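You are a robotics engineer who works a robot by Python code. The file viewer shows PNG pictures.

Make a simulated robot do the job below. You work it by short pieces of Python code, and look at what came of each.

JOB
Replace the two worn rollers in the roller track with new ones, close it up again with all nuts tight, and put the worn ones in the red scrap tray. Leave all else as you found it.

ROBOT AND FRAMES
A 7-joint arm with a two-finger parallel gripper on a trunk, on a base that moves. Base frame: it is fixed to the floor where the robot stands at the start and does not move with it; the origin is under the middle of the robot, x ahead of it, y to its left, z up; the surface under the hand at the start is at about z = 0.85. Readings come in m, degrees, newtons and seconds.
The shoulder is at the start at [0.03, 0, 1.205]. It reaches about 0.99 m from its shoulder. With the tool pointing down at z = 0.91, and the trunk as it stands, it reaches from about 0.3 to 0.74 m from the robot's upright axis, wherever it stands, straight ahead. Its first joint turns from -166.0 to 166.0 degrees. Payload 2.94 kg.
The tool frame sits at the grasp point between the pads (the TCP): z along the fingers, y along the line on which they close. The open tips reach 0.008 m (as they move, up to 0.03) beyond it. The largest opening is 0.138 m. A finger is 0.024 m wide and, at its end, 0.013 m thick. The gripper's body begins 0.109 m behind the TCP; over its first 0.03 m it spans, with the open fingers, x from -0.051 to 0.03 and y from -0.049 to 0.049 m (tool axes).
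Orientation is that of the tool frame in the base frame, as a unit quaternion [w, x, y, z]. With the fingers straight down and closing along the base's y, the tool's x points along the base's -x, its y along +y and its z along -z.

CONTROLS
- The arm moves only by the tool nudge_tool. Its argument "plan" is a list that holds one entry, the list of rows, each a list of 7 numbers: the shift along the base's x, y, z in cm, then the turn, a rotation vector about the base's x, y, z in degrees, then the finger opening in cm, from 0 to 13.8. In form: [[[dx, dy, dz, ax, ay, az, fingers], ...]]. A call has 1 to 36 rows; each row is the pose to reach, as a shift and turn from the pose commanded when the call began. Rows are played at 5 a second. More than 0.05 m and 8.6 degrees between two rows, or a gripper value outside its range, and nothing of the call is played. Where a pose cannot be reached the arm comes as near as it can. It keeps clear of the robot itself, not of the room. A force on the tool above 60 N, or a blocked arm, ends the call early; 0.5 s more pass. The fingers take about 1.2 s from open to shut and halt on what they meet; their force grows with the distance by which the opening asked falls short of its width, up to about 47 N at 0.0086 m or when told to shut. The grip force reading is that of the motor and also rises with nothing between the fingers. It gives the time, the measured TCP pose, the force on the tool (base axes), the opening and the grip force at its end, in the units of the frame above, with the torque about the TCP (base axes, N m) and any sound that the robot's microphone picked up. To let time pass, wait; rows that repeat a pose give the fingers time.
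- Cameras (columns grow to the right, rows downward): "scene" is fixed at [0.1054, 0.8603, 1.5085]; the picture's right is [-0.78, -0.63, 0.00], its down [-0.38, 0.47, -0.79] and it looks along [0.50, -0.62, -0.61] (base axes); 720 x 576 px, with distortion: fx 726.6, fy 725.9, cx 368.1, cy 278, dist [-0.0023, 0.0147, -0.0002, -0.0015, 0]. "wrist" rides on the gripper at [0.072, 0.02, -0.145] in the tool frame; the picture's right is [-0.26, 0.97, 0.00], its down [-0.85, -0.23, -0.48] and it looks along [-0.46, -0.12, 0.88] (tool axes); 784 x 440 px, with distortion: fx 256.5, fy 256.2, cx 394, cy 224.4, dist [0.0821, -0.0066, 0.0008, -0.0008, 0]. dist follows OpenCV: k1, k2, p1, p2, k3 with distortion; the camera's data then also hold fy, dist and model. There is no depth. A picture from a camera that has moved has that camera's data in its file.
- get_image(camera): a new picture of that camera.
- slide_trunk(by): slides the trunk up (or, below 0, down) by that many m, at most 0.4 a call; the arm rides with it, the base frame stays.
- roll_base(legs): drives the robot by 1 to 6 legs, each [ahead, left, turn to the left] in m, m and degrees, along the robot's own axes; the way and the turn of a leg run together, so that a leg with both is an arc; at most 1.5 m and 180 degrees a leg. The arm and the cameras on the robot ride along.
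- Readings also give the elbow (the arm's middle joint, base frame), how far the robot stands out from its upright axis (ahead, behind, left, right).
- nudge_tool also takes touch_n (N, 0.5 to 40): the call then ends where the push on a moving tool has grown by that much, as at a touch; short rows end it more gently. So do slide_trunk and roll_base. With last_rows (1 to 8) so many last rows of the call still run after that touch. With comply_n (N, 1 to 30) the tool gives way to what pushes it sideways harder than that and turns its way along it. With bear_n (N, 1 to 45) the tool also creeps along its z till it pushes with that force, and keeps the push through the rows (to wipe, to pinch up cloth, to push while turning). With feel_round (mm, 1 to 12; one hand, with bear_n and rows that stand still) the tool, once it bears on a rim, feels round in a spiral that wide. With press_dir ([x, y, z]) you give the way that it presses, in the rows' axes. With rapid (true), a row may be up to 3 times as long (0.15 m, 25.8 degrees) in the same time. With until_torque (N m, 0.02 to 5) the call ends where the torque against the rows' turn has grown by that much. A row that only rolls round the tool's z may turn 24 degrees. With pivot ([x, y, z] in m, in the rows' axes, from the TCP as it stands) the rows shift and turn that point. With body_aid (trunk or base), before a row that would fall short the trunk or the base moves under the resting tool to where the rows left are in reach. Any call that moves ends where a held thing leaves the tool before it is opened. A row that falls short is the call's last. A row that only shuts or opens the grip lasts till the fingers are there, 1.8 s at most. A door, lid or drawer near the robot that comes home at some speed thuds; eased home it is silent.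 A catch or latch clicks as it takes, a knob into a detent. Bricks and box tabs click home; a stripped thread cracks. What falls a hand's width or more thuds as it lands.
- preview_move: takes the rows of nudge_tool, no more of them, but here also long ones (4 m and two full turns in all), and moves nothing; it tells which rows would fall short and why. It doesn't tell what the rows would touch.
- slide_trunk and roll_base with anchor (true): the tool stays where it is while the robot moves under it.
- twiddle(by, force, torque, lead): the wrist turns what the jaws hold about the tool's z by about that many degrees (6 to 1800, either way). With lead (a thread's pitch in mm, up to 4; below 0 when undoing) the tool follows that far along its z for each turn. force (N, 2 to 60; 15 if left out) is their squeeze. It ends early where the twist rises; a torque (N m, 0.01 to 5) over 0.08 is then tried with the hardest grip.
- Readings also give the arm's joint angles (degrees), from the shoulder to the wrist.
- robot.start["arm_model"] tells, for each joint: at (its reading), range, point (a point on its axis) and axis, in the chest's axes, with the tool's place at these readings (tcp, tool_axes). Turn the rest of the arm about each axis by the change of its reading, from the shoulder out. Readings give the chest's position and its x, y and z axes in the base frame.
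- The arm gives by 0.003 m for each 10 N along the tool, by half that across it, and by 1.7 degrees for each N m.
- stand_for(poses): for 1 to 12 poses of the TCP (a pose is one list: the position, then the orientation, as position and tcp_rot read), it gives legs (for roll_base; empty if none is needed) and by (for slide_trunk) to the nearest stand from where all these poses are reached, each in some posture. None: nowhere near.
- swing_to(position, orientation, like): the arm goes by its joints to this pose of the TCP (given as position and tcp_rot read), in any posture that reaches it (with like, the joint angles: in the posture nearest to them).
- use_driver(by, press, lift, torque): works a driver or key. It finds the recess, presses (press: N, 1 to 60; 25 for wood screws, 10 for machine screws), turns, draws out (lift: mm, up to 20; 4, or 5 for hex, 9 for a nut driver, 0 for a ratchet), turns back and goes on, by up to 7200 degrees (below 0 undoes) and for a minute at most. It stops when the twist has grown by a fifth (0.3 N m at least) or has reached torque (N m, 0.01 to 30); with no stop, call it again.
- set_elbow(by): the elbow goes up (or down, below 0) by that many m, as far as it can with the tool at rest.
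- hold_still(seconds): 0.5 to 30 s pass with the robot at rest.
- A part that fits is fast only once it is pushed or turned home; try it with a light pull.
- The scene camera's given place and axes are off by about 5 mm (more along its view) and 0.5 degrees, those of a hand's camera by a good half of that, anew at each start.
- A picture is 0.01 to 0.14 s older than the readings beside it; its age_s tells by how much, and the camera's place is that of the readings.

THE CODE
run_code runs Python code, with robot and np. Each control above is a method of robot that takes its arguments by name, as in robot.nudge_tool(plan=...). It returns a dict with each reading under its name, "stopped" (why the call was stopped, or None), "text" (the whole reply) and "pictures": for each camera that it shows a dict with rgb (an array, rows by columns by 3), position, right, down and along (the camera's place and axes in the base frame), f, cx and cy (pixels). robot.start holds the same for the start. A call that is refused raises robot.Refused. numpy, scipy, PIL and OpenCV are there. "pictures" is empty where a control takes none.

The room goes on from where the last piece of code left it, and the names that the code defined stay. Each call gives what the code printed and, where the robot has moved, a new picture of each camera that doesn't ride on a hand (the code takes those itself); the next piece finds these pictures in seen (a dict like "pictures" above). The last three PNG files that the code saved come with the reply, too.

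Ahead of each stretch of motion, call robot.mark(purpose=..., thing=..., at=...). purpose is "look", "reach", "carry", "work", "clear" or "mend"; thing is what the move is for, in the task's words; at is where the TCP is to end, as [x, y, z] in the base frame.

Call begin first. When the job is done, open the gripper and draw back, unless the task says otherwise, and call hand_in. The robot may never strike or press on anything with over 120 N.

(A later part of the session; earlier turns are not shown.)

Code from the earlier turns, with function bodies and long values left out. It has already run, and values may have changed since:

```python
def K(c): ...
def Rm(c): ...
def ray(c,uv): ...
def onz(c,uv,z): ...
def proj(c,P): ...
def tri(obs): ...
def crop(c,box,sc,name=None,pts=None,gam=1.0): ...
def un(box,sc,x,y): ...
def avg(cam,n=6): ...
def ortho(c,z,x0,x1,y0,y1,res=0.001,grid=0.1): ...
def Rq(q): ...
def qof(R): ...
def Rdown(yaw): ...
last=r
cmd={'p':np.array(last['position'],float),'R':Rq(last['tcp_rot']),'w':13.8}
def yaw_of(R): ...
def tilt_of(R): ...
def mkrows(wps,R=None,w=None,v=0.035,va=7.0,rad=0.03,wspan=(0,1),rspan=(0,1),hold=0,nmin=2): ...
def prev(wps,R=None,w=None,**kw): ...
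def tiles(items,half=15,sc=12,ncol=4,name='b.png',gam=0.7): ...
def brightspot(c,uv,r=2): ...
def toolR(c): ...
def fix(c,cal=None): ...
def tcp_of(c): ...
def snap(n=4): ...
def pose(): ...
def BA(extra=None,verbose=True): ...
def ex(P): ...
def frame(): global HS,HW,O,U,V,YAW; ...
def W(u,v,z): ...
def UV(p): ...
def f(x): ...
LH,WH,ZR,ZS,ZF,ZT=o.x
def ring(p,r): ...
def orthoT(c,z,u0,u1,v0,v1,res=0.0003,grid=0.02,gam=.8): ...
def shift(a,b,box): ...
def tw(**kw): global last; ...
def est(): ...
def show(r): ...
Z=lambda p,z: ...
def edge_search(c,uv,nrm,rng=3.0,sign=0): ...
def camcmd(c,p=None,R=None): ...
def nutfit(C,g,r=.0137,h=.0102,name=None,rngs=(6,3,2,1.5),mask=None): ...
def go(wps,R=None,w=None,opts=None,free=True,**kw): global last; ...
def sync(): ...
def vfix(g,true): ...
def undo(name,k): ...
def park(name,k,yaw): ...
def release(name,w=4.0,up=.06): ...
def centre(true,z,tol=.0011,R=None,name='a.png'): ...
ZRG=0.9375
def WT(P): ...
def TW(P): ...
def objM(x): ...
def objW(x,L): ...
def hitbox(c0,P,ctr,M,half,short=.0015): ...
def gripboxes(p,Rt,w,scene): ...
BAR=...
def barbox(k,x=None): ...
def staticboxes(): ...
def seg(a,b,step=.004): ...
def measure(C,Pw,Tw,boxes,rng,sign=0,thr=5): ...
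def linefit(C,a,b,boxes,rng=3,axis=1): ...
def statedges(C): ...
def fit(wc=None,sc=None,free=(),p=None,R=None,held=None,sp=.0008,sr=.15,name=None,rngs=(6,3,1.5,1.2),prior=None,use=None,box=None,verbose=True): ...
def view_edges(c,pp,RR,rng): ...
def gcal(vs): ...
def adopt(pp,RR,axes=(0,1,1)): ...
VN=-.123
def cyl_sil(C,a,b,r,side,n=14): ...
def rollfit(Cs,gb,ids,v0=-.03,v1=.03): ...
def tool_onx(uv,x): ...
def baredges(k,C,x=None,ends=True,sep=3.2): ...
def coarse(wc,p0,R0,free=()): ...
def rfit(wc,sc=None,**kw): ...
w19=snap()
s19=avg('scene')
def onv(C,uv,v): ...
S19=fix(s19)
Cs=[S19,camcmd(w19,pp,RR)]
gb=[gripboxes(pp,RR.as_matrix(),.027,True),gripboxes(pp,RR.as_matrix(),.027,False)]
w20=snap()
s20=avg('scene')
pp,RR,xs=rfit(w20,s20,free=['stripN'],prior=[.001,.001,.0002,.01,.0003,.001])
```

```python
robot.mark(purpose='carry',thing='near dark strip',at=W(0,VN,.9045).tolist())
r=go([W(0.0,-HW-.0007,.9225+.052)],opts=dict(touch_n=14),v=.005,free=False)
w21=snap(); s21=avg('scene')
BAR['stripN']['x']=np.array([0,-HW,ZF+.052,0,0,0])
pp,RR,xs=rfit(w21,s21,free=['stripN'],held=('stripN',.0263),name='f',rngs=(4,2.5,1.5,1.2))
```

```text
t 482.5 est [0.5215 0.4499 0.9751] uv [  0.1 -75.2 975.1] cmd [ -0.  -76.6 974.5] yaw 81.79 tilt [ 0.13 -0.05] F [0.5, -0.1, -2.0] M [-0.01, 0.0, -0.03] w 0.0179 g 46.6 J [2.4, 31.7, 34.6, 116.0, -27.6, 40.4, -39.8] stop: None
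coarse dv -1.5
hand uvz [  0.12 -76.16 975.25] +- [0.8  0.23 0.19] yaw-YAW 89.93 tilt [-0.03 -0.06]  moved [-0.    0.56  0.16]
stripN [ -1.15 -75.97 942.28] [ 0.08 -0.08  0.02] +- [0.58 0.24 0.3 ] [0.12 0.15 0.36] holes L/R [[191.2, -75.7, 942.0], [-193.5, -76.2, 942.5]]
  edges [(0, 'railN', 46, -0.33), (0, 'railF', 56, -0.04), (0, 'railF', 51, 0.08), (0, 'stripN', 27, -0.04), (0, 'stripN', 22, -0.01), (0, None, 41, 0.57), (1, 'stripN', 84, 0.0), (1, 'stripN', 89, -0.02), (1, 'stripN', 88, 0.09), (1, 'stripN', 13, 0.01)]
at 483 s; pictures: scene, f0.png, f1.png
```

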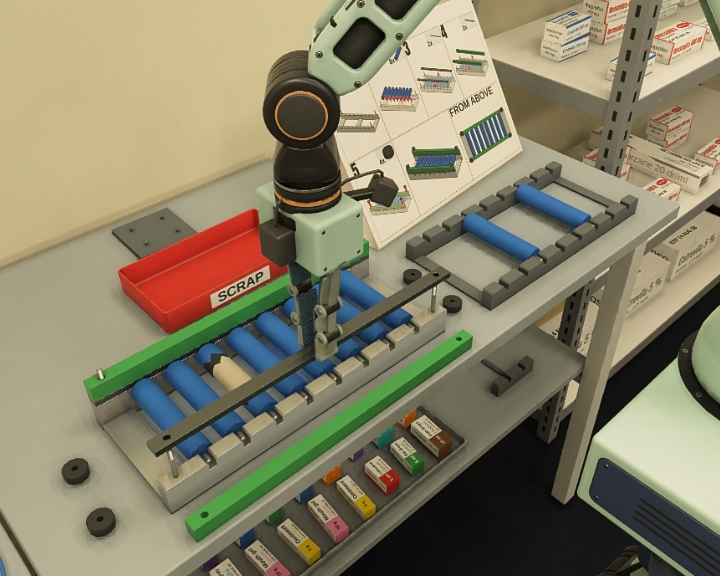

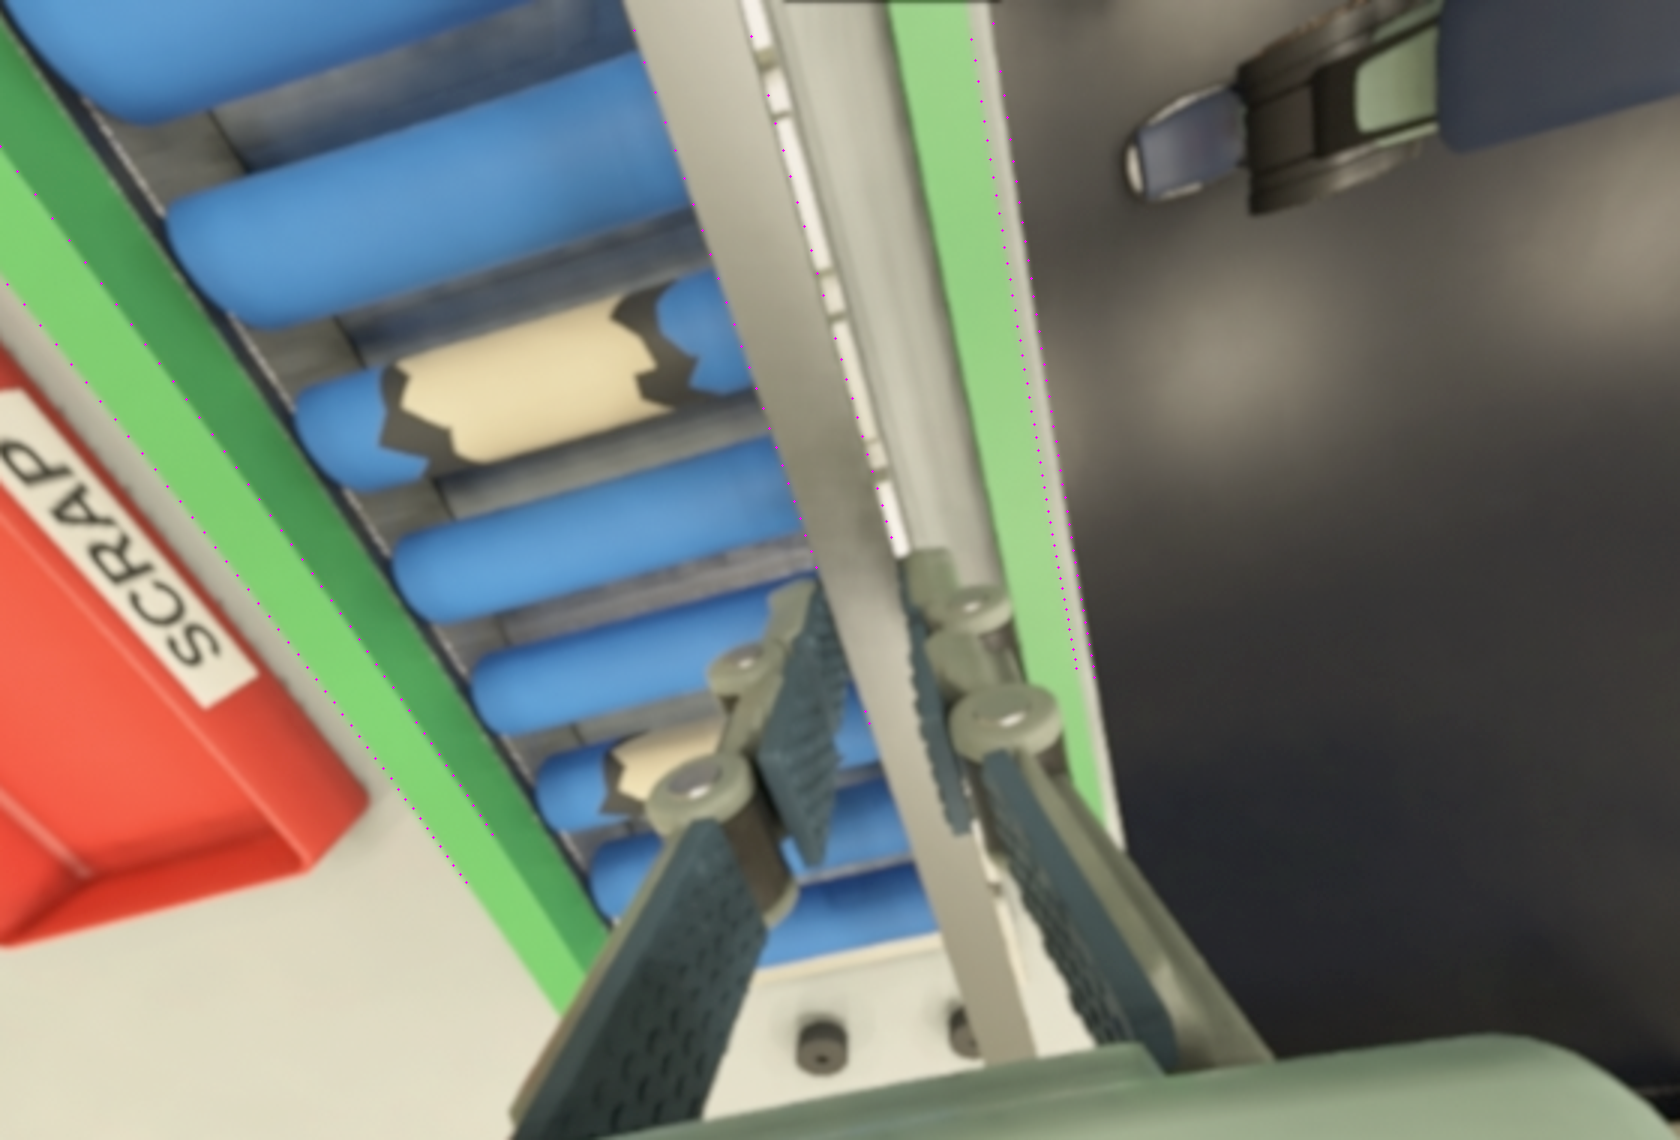

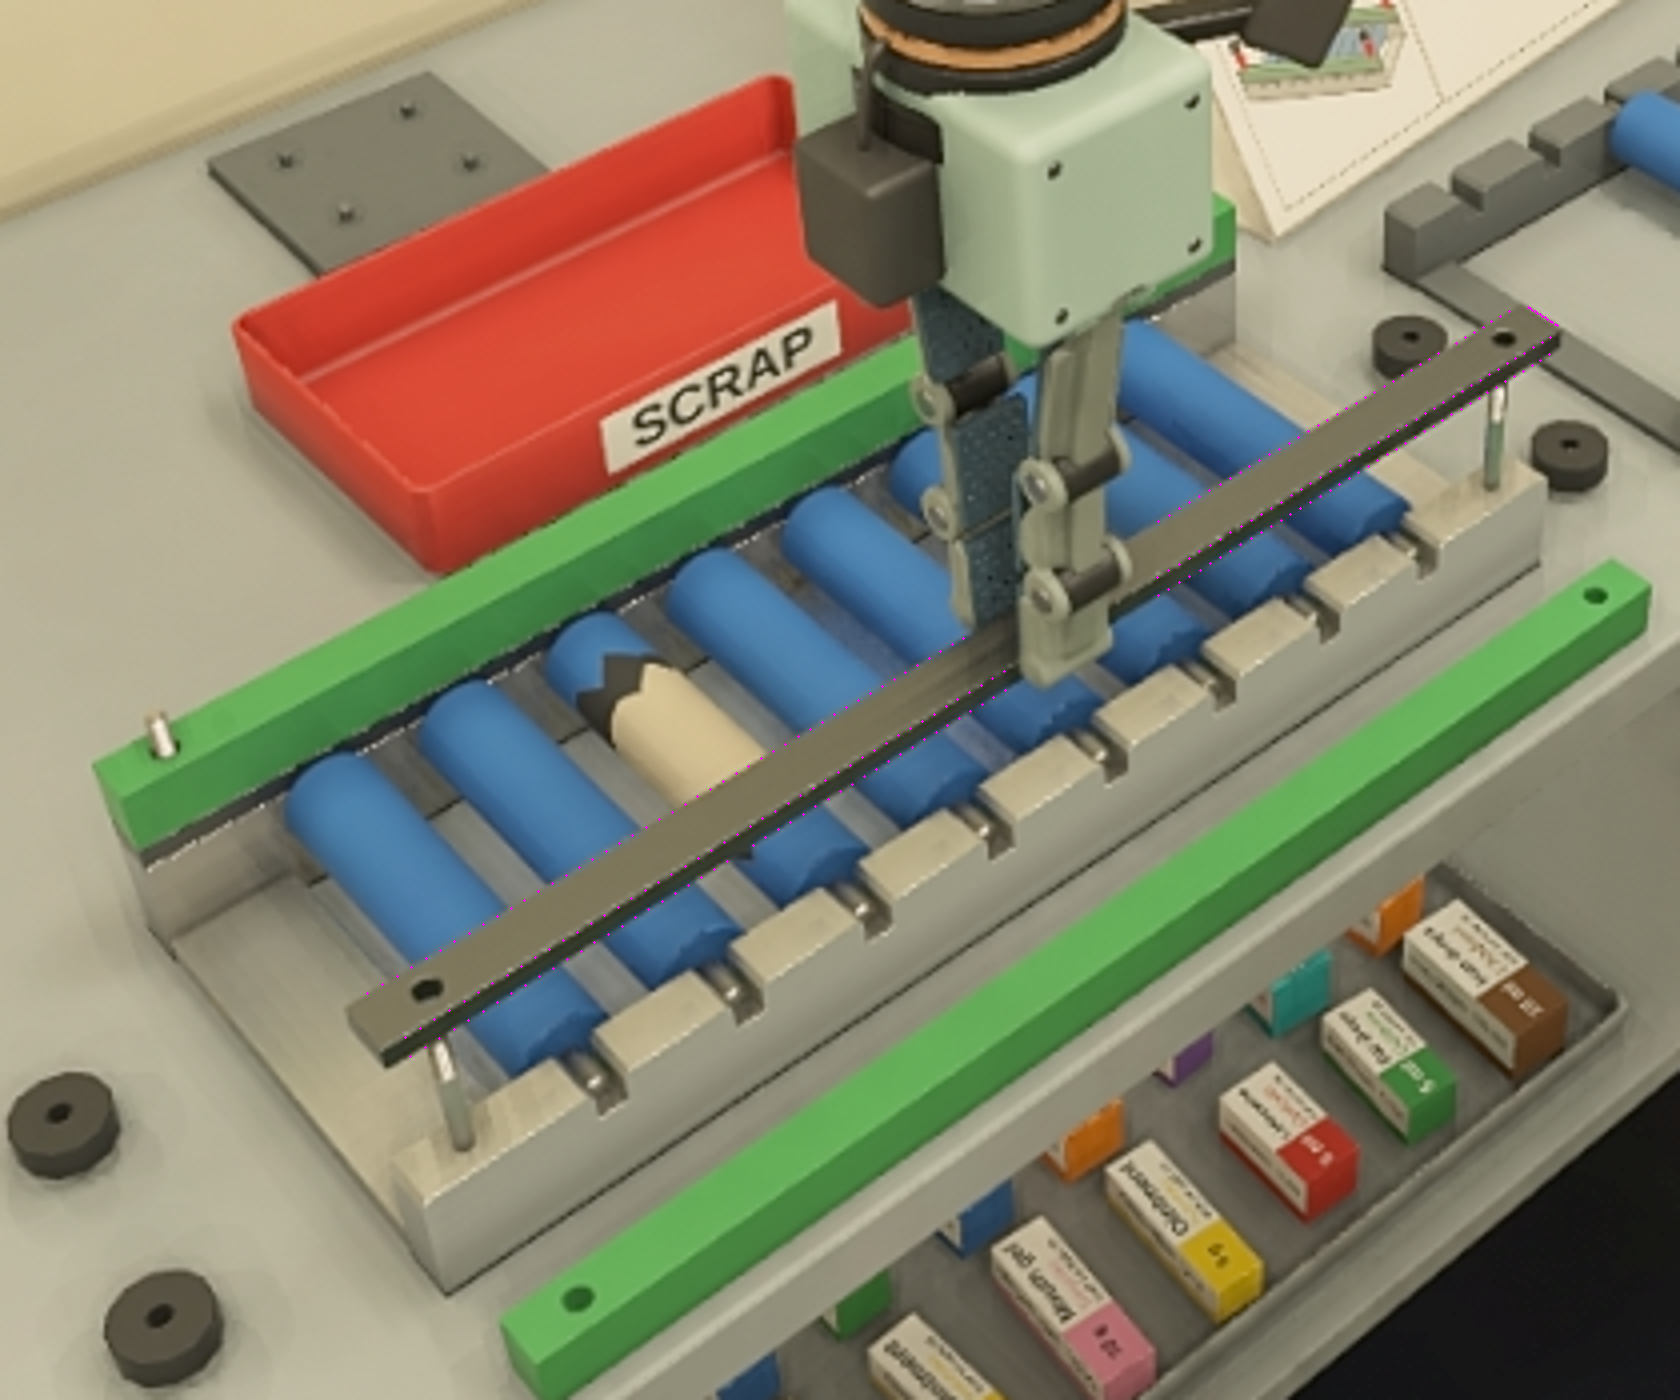

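```python
adopt(pp,RR,axes=(.5,.7,.7))
r=go([W(0,-.1228,cmd['p'][2]),W(0,-.1228,.911)],Rdown(YAW+90),rad=.010,v=.02)
r=go([Z(cmd['p'],.900)],opts=dict(touch_n=3),v=.003)
assert r['stopped']
w22=snap(); s22=avg('scene')
BAR['stripN']['x']=np.array([-.001,-.1228,ZT+BAR['railN']['h'],0,0,0])
pp,RR,xs=rfit(w22,s22,free=['stripN'],held=('stripN',.026),use=['railF'])
assert abs(xs['stripN'][1]+.1228)<.003 and abs(xs['stripN'][2]-.871)<.002
BAR['stripN']['x']=xs['stripN']
release('near dark strip',w=2.6)
robot.mark(purpose='reach',thing='far green rail',at=W(0,HW,ZRG).tolist())
c=UV(cmd['p'])
go([W(c[0],c[1],.975),W(0,HW,.975),W(0,HW,ZRG)],Rdown(YAW+90),w=3.0,wspan=(.3,.6),rad=.03,v=.035,hold=1)
w23=snap(); s23=avg('scene')
_,_,xs=fit(None,s23,free=['railF','stripN'],prior=[.001,.001,.0001,.01,.0003,.001],rngs=(2,1.5,1.2))
for k in xs: BAR[k]['x']=xs[k]
pp,RR,_=rfit(w23,name='f',use=['railF'])
```

```text
t 484.4 est [0.4755 0.4556 0.9098] uv [  -0.7 -121.6  909.8] cmd [  -0.1 -122.6  910.8] yaw 81.73 tilt [ 0.09 -0.12] F [-0.1, 0.3, -1.2] M [0.03, -0.02, 0.02] w 0.0179 g 47.1 J [-5.4, 35.2, 27.3, 124.5, -34.9, 27.7, -29.5] stop: None
t 486.0 est [0.4746 0.4565 0.9038] uv [   0.  -122.7  903.8] cmd [  -0.1 -122.6  903.8] yaw 81.78 tilt [ 0.2  -0.15] F [0.2, 0.6, 0.5] M [-0.04, -0.04, 0.02] w 0.0179 g 46.6 J [-6.3, 36.0, 26.4, 124.5, -35.6, 26.9, -28.7] stop: stopped in row 5: the force on the tool changed by as much as was asked; the commanded pose now lies on the row's line, as far along as the tool got
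    ["stopped in row 5: the force on the tool changed by as much as was asked; the commanded pose now lies on the row's line, as far along as the tool got"]
coarse dv -0.9
hand uvz [   0.04 -123.31  904.25] +- [0.8  0.1  0.19] yaw-YAW 89.89 tilt [-0.05 -0.13]  moved [-0.01  0.25  0.48]
stripN [  -2.26 -122.58  870.98] [-0.01  0.11  0.12] +- [0.55 0.17 0.3 ] [0.12 0.19 0.37] holes L/R [[190.1, -122.6, 871.4], [-194.6, -122.5, 870.6]]
  edges [(0, 'railF', 36, 0.02), (0, 'railF', 37, -0.04), (0, 'stripN', 9, 0.06), (0, 'stripN', 17, 0.03), (0, None, 22, 0.04), (1, 'stripN', 80, -0.05), (1, 'stripN', 88, -0.08), (1, 'stripN', 88, 0.08), (1, 'stripN', 13, 0.01)]
t 486.8 est [0.4745 0.4566 0.9037] uv [   0.1 -122.7  903.7] cmd [  -0.1 -122.6  903.8] yaw 81.78 tilt [ 0.21 -0.15] F [0.7, 0.8, 0.2] M [-0.01, -0.03, 0.0] w 0.0253 g 0.0 J [-6.3, 35.9, 26.4, 124.5, -35.7, 26.8, -28.7] stop: None
    ['mean force: [0.07, -0.01, 0.2]']
t 489.4 est [0.6715 0.4292 0.9395] uv [  0.8  76.1 939.5] cmd [  0.1  75.9 938.5] yaw 81.82 tilt [-0.14 -0.17] F [-0.4, 0.5, 0.2] M [0.0, 0.01, -0.03] w 0.0297 g 0.1 J [-0.2, 51.8, 29.8, 83.9, -29.6, 52.4, -50.6] stop: None
hand uvz [  0.76  76.15 939.51] +- [0.8 0.8 0.8] yaw-YAW 89.93 tilt [-0.14 -0.17]  moved [0. 0. 0.]
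railF [  0.15  76.14 896.25] [-0.   -0.01  0.  ] +- [0.1  0.16 0.09] [0.04 0.02 0.06] holes L/R [[192.5, 76.1, 896.2], [-192.2, 76.2, 896.3]]
stripN [  -2.26 -122.61  870.98] [-0.01  0.11  0.12] +- [0.2  0.12 0.1 ] [0.05 0.02 0.06] holes L/R [[190.1, -122.6, 871.4], [-194.6, -122.6, 870.6]]
  edges [(0, 'railF', 77, -0.0), (0, 'railF', 90, -0.08), (0, 'railF', 87, 0.02), (0, 'railF', 13, 0.16), (0, 'railF', 16, -0.0), (0, 'railF', 16, -0.09), (0, 'stripN', 102, -0.04), (0, 'stripN', 102, -0.06), (0, 'stripN', 102, 0.13), (0, 'stripN', 13, 0.01)]
coarse dv 1.2
hand uvz [  0.76  75.86 938.4 ] +- [0.8  0.14 0.38] yaw-YAW 89.95 tilt [-0.07 -0.16]  moved [-0.   -1.48 -1.1 ]
  edges [(0, 'railF', 43, 0.06)]
at 489 s; pictures: scene, f0.png
```

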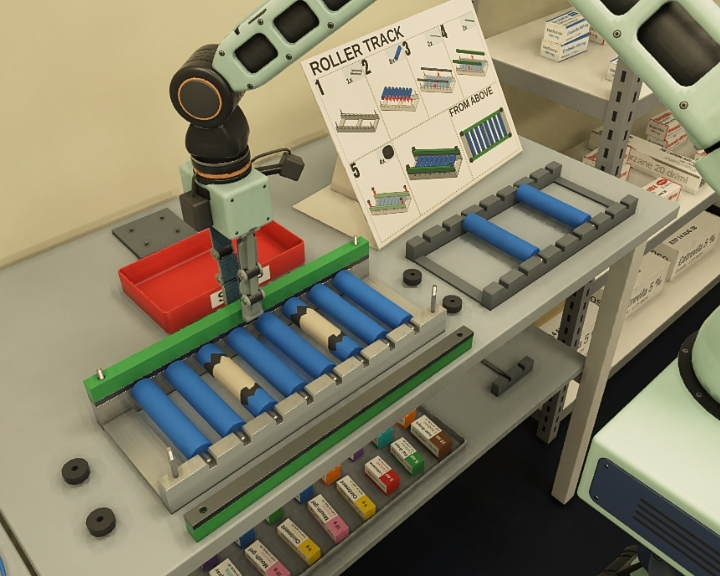

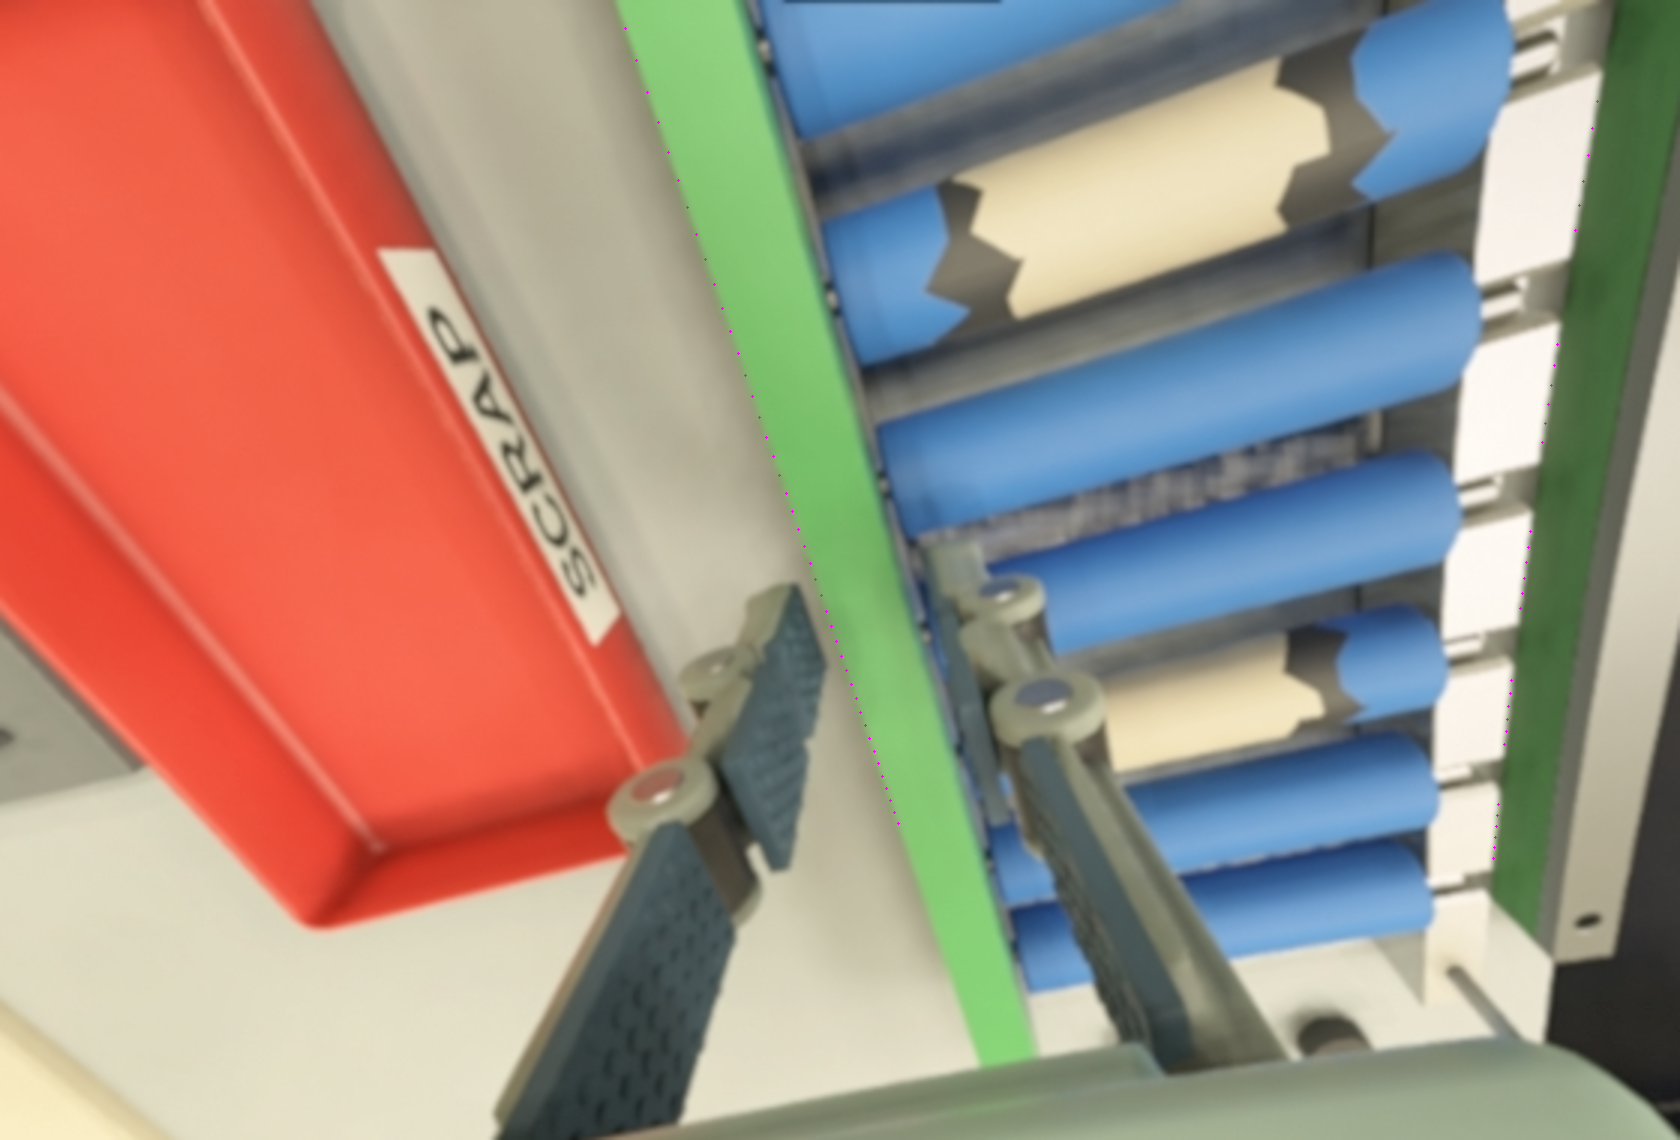

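```python
go([cmd['p']],w=0,nmin=2,hold=2,free=False)
assert 0.016<last['width']<0.019
VF=.125
robot.mark(purpose='carry',thing='far green rail',at=W(0,VF,.890).tolist())
r=go([W(0,HW-.0005,.9385+.046)],opts=dict(touch_n=14),v=.005,free=False)
assert not r['stopped']
w24=snap(); s24=avg('scene')
BAR['railF']['x']=np.array([0,HW,ZS+.046,0,0,0])
pp,RR,xs=rfit(w24,s24,free=['railF'],held=('railF',.020),use=[],rngs=(4,2.5,1.5,1.2))
assert xs['railF'][2]>.939 and abs(xs['railF'][4])<.015
adopt(pp,RR,axes=(.5,.7,.7))
r=go([W(0,VF,cmd['p'][2]),W(0,VF,.898)],Rdown(YAW+90),rad=.010,v=.02)
r=go([Z(cmd['p'],.886)],opts=dict(touch_n=3),v=.003)
w25=snap(); s25=avg('scene')
BAR['railF']['x']=np.array([0,VF,ZT,0,0,0])
pp,RR,xs=rfit(w25,s25,free=['railF'],held=('railF',.020),use=['stripF'],name='f',rngs=(4,2.5,1.5,1.2))
```

```text
t 490.8 est [0.6716 0.4291 0.9395] uv [  0.6  76.3 939.5] cmd [  0.1  75.9 938.5] yaw 81.82 tilt [-0.14 -0.17] F [0.1, -0.3, 0.9] M [0.01, 0.02, 0.01] w 0.018 g 46.3 J [-0.2, 51.8, 29.8, 83.9, -29.6, 52.4, -50.6] stop: None
    ['mean force: [0.01, 0.04, 0.14]']
t 493.7 est [0.671  0.4293 0.9852] uv [  0.8  75.6 985.2] cmd [ -0.   75.4 984.5] yaw 81.88 tilt [-0.13 -0.1 ] F [0.3, -0.2, -1.2] M [0.01, 0.0, -0.02] w 0.018 g 46.4 J [0.8, 47.6, 31.5, 83.5, -27.5, 56.8, -52.0] stop: None
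coarse dv 0.9
hand uvz [  0.77  76.05 984.18] +- [0.8  0.3  0.37] yaw-YAW 89.88 tilt [-0.27  0.09]  moved [ 0.01 -0.49 -1.02]
railF [ -0.78  76.31 941.52] [ 0.24 -0.2   0.45] +- [0.14 0.29 0.29] [0.07 0.07 0.26] holes L/R [[191.5, 77.1, 940.9], [-193.1, 75.5, 942.2]]
  edges [(0, 'railF', 24, -0.02), (0, 'railF', 25, 0.1), (0, None, 9, 0.97), (1, 'railF', 87, -0.06), (1, 'railF', 90, -0.1), (1, 'railF', 90, 0.26), (1, 'railF', 13, -0.04), (1, 'railF', 16, 0.09), (1, 'railF', 16, -0.03)]
t 495.9 est [0.7205 0.4211 0.8976] uv [ -0.4 125.8 897.6] cmd [ -0.1 125.1 897.9] yaw 81.82 tilt [-0.18 -0.14] F [0.2, 0.8, -1.3] M [-0.02, -0.01, -0.01] w 0.018 g 46.8 J [-1.6, 62.1, 29.3, 70.2, -31.7, 55.7, -54.0] stop: None
t 497.7 est [0.7202 0.4215 0.891 ] uv [ -0.  125.5 891. ] cmd [ -0.1 125.1 891. ] yaw 81.86 tilt [-0.18 -0.13] F [-0.6, -0.2, 0.1] M [-0.01, 0.01, 0.02] w 0.018 g 46.3 J [-1.8, 62.8, 29.0, 70.0, -31.8, 55.2, -53.9] stop: stopped in row 6: the force on the tool changed by as much as was asked; the commanded pose now lies on the row's line, as far along as the tool got
    ["stopped in row 6: the force on the tool changed by as much as was asked; the commanded pose now lies on the row's line, as far along as the tool got"]
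coarse dv 1.2
hand uvz [ -0.01 125.25 890.35] +- [0.8  0.11 0.31] yaw-YAW 89.91 tilt [-0.13 -0.11]  moved [ 0.   -1.41 -0.64]
railF [ -0.94 125.27 848.03] [ 0.1  -0.14  0.04] +- [0.13 0.2  0.25] [0.09 0.08 0.25] holes L/R [[191.4, 125.6, 847.6], [-193.3, 124.9, 848.5]]
  edges [(0, 'railF', 25, 0.02), (0, 'railF', 21, 0.03), (0, 'stripF', 25, 0.03), (1, 'railF', 81, 0.0), (1, 'railF', 90, -0.07), (1, 'railF', 13, 0.03), (1, 'railF', 16, -0.0)]
at 498 s; pictures: scene, f0.png, f1.png
```

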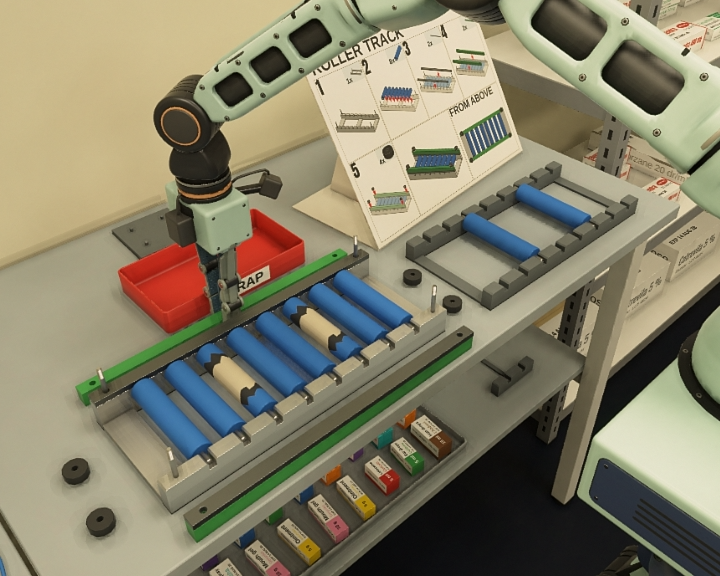

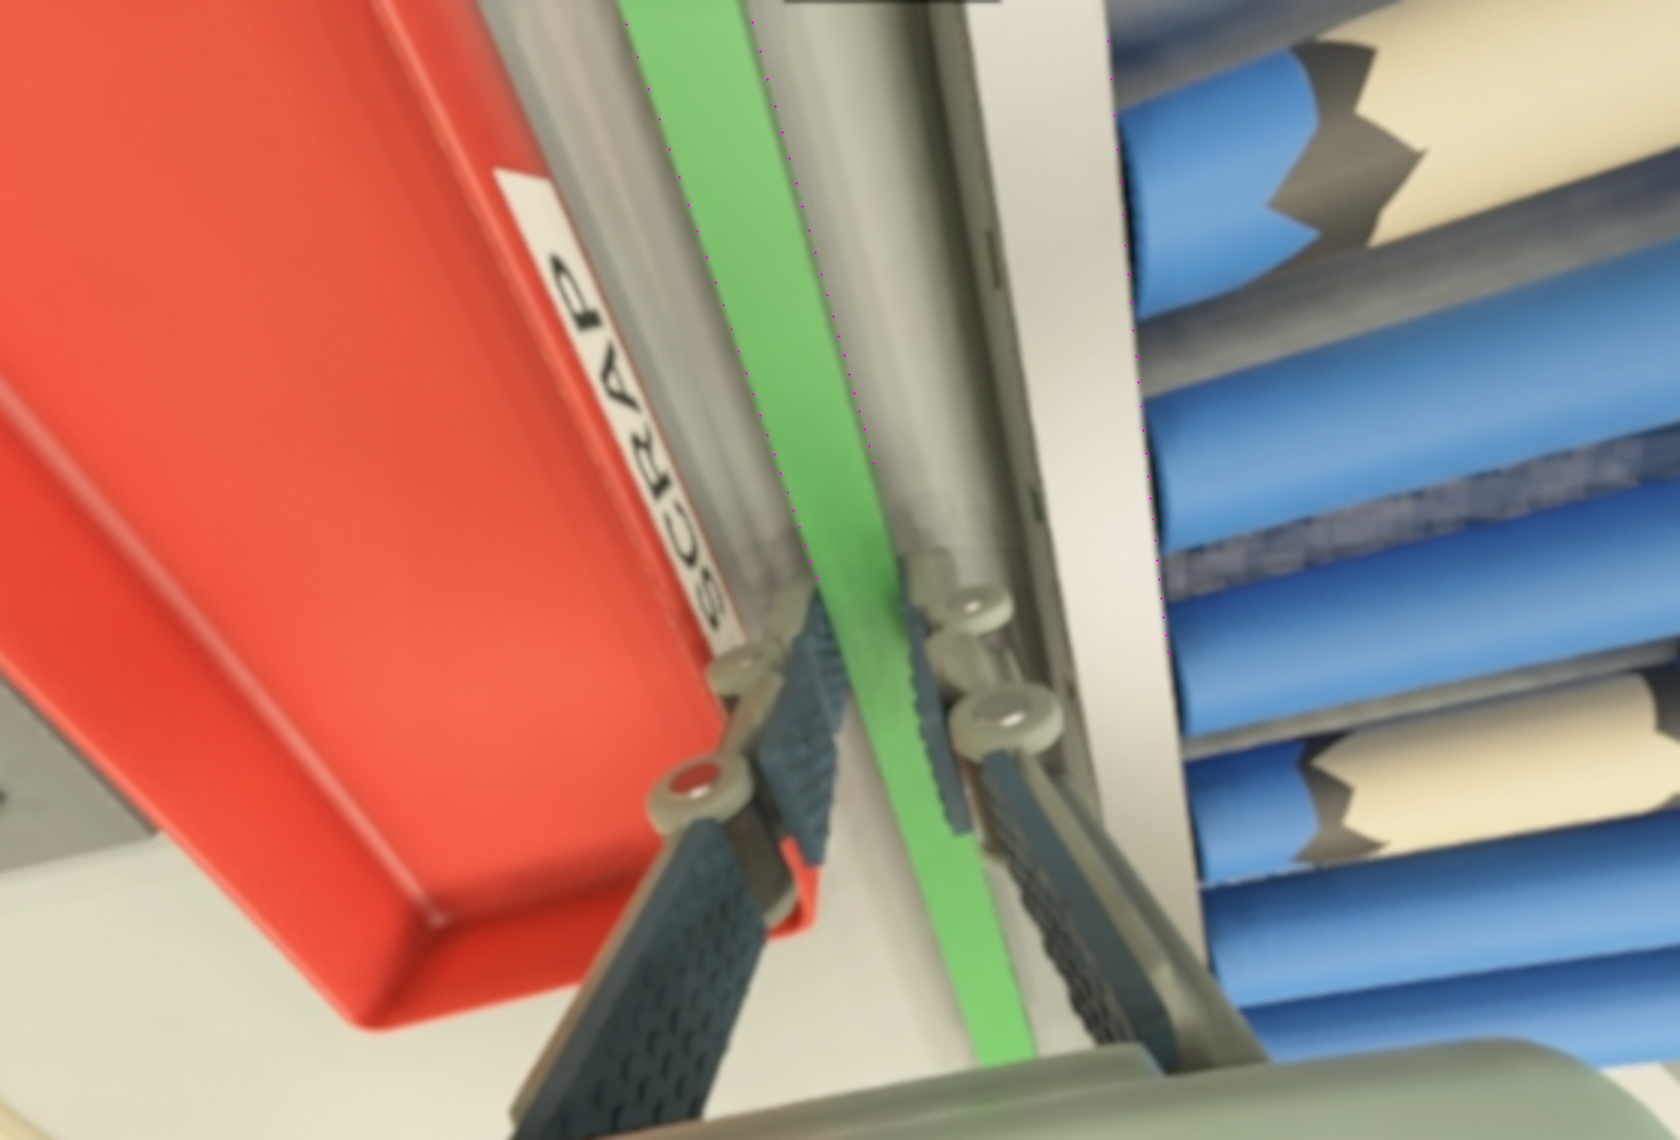

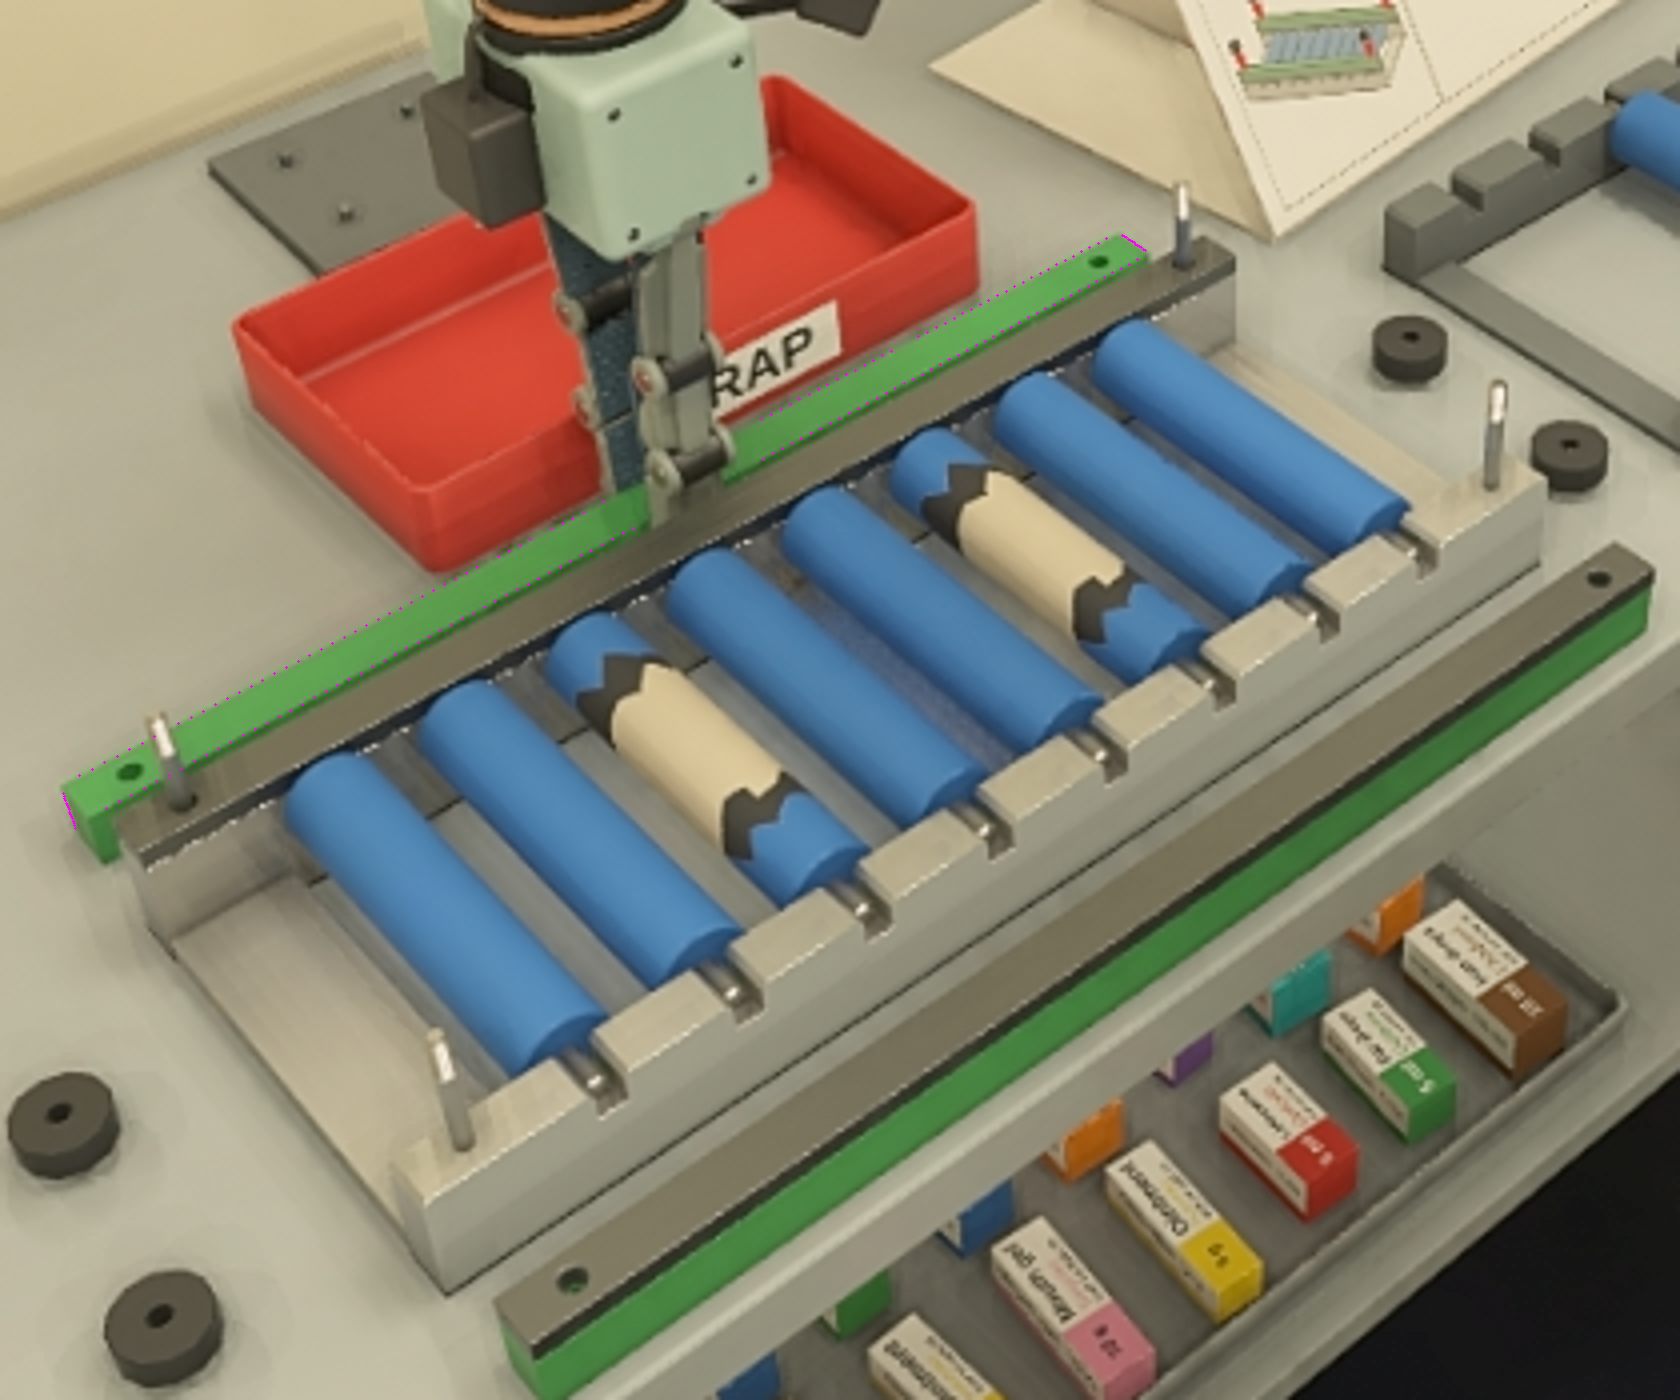

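```python
BAR['railF']['x']=xs['railF']
release('far green rail',w=2.5)
robot.mark(purpose='reach',thing='far dark strip',at=W(0.0005,HW,.9225).tolist())
c=UV(cmd['p'])
go([W(c[0],c[1],.950),W(0.0005,HW,.950),W(0.0005,HW,.930)],Rdown(YAW+90),w=2.5,rad=.015,v=.022,hold=1)
w26=snap(); s26=avg('scene')
_,_,xs=fit(None,s26,free=['stripF'],prior=[.001,.001,.0001,.01,.0003,.001],rngs=(2,1.5,1.2))
for k in xs: BAR[k]['x']=xs[k]
pp,RR,_=rfit(w26,name='f',use=['railF','stripF'])
Cs=[fix(s26),camcmd(w26,pp,RR)]
gb=[gripboxes(pp,RR.as_matrix(),.027,True),gripboxes(pp,RR.as_matrix(),.027,False)]
x=rollfit(Cs,gb,[2,3,4,5,6,7],-.02,.05)
```

```text
t 498.7 est [0.7202 0.4215 0.8909] uv [ -0.  125.4 890.9] cmd [ -0.1 125.1 891. ] yaw 81.86 tilt [-0.22 -0.09] F [-0.2, -0.4, 0.2] M [0.0, 0.04, -0.01] w 0.0243 g 0.1 J [-1.8, 62.8, 29.0, 70.0, -31.8, 55.2, -53.9] stop: None
    ['mean force: [-0.26, -0.31, 0.15]']
t 500.8 est [0.671  0.4273 0.929 ] uv [ -1.3  75.9 929. ] cmd [  0.3  75.9 929.5] yaw 81.84 tilt [-0.02 -0.09] F [-0.3, 0.3, -0.5] M [-0.02, -0.01, -0.03] w 0.0243 g 0.1 J [-0.1, 52.5, 29.7, 84.4, -30.4, 51.2, -50.1] stop: None
hand uvz [ -1.25  75.91 928.98] +- [0.8 0.8 0.8] yaw-YAW 89.94 tilt [-0.02 -0.09]  moved [0. 0. 0.]
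stripF [ -0.43  76.17 889.01] [ 0.01 -0.    0.  ] +- [0.22 0.18 0.1 ] [0.07 0.02 0.06] holes L/R [[191.9, 76.2, 889.0], [-192.8, 76.1, 889.0]]
  edges [(0, 'stripF', 85, 0.09), (0, 'stripF', 88, -0.19), (0, 'stripF', 38, 0.16), (0, 'stripF', 13, 0.0)]
coarse dv 0.6
hand uvz [ -1.25  76.02 928.18] +- [0.8  0.15 0.16] yaw-YAW 89.95 tilt [-0.23 -0.06]  moved [ 0.01 -0.5  -0.8 ]
  edges [(0, 'railF', 38, -0.1), (0, 'railF', 40, 0.06), (0, 'railF', 41, 0.43), (0, 'stripF', 34, -0.13)]
[881.25  14.91 -65.9  -21.6   22.75  66.66 110.65 154.72  -0.     0.06] 17 0.2703608251463085
at 501 s; pictures: scene, f0.png
```

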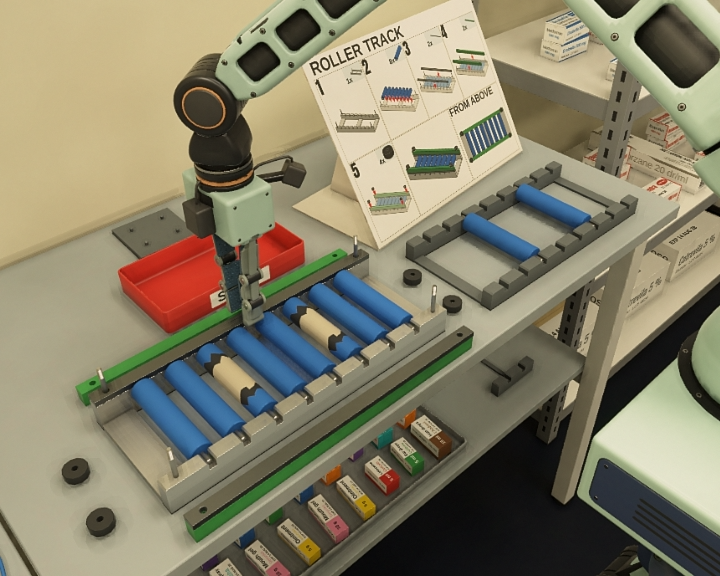

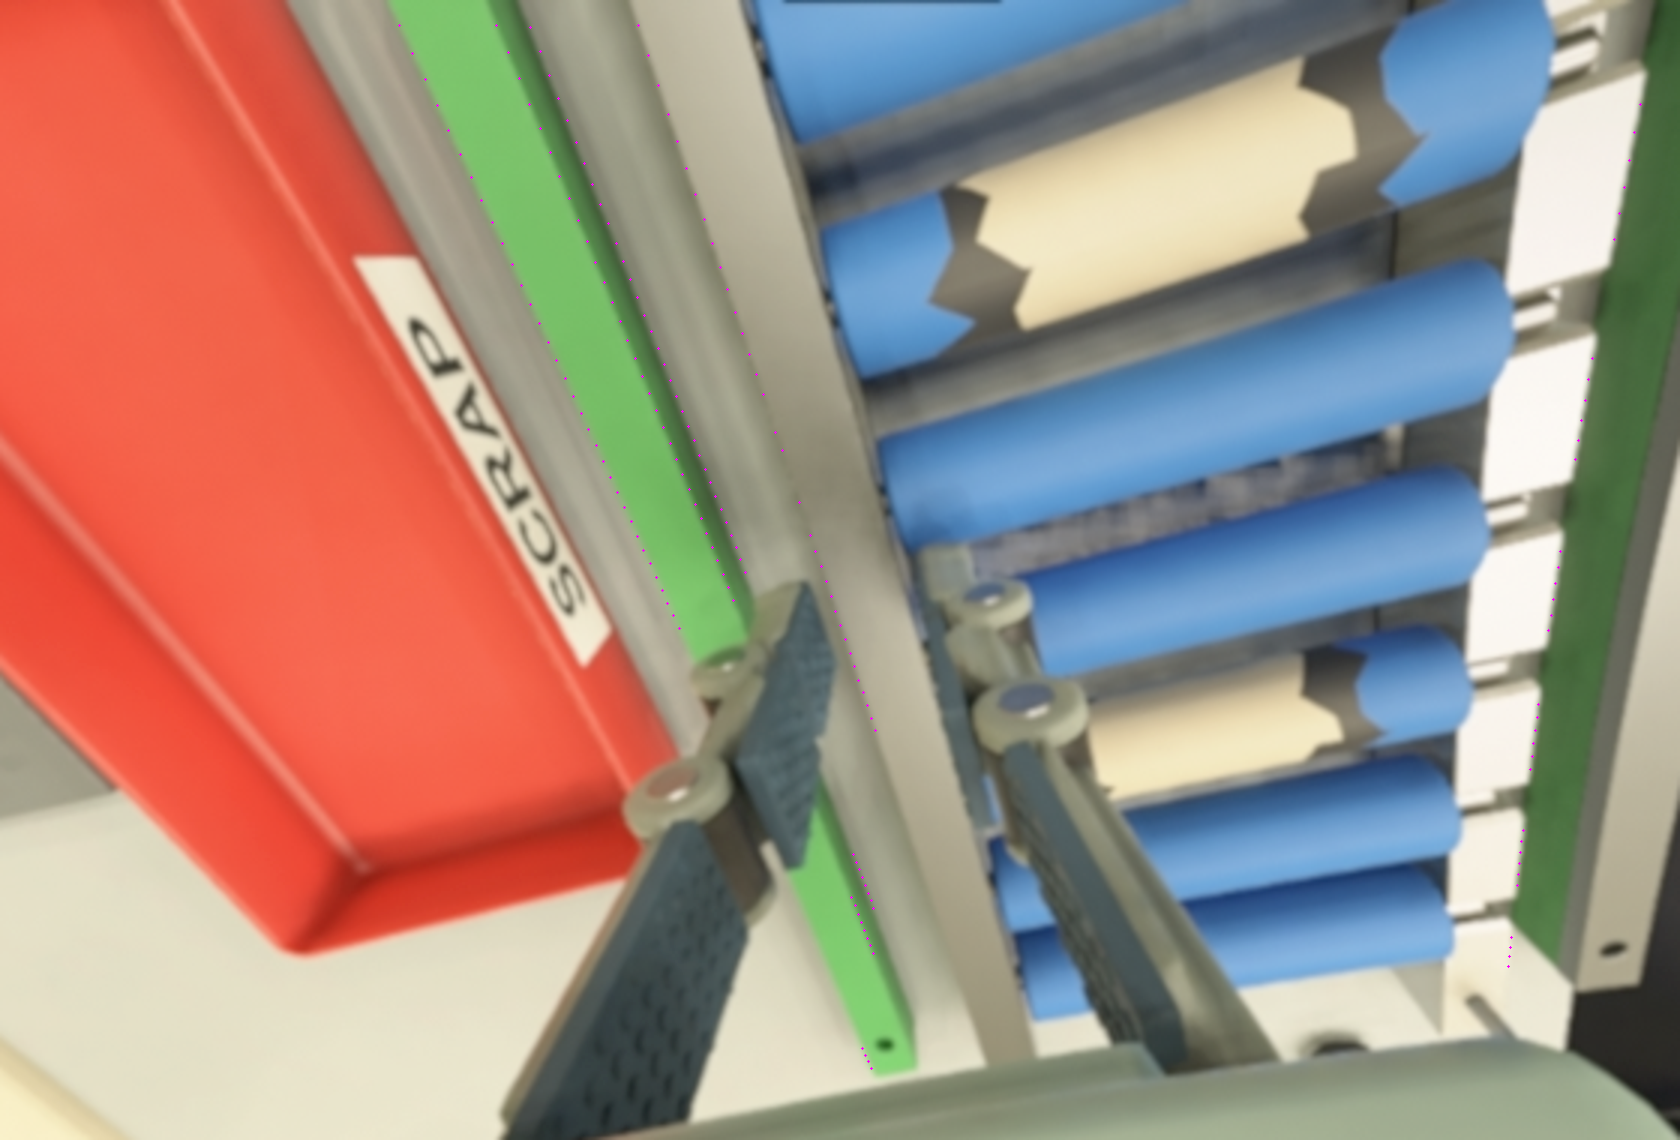

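```python
adopt(pp,RR,axes=(.8,.6,.7))
go([W(0.0005,HW+.0002,.9211)],Rdown(YAW+90),w=2.5,v=.003,hold=1,free=False)
go([cmd['p']],w=0,nmin=2,hold=2,free=False)
w27=snap(); s27=avg('scene')
pp,RR,_=rfit(w27,use=['railF','stripF'])
assert 0.016<last['width']<0.019 and UV(pp)[2]<.9233
robot.mark(purpose='carry',thing='far dark strip',at=W(0,VF,.9045).tolist())
r=go([W(0.0,HW-.0002,.9225+.052)],opts=dict(touch_n=14),v=.005,free=False)
w28=snap(); s28=avg('scene')
BAR['stripF']['x']=np.array([0,HW,ZF+.052,0,0,0])
pp,RR,xs=rfit(w28,s28,free=['stripF'],held=('stripF',.0263),name='f',rngs=(4,2.5,1.5,1.2),use=['railF'])
```

```text
t 501.9 est [0.6701 0.43   0.9231] uv [  1.3  74.6 923.1] cmd [  0.5  76.1 921.1] yaw 81.87 tilt [-0.06 -0.09] F [0.5, -0.5, 2.0] M [0.01, 0.06, 0.03] w 0.0243 g 0.0 J [-0.5, 53.2, 29.4, 84.2, -30.7, 50.8, -49.9] stop: None
t 503.3 est [0.6702 0.4301 0.9227] uv [  1.4  74.8 922.7] cmd [  0.5  76.1 921.1] yaw 81.87 tilt [-0.07 -0.09] F [0.4, -0.2, 2.9] M [0.02, 0.03, 0.0] w 0.0179 g 46.8 J [-0.5, 53.3, 29.4, 84.2, -30.7, 50.8, -49.9] stop: None
    ['mean force: [0.21, 0.29, 2.33]']
coarse dv 1.8
hand uvz [  1.44  76.5  921.08] +- [0.8  0.18 0.18] yaw-YAW 89.97 tilt [-0.6   0.06]  moved [ 0.01 -0.08 -1.63]
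  edges [(0, 'railF', 34, -0.12), (0, 'railF', 32, 0.21), (0, 'railF', 34, 0.46), (0, 'stripF', 19, -0.54)]
t 506.4 est [0.6699 0.4304 0.9755] uv [  1.7  74.5 975.5] cmd [  0.   75.7 974.5] yaw 81.89 tilt [-0.02 -0.1 ] F [-0.1, 0.2, -1.0] M [0.01, -0.01, 0.05] w 0.0179 g 46.9 J [0.7, 48.3, 31.4, 83.9, -28.1, 55.8, -51.4] stop: None
coarse dv 0.9
hand uvz [  1.73  75.46 974.53] +- [0.8  0.29 0.19] yaw-YAW 90.00 tilt [-0.29  0.09]  moved [ 0.01  0.11 -0.94]
stripF [ -0.55  75.43 941.4 ] [ 0.09 -0.05  0.1 ] +- [0.49 0.27 0.28] [0.11 0.12 0.36] holes L/R [[191.8, 75.7, 941.2], [-192.9, 75.1, 941.6]]
  edges [(0, 'railF', 40, -0.06), (0, 'railF', 36, 0.03), (0, 'railF', 39, 0.18), (0, 'stripF', 21, -0.13), (0, 'stripF', 21, 0.13), (0, None, 10, 0.91), (1, 'stripF', 86, 0.08), (1, 'stripF', 92, -0.12), (1, 'stripF', 64, 0.09), (1, 'stripF', 12, -0.04)]
at 506 s; pictures: scene, f0.png, f1.png
```

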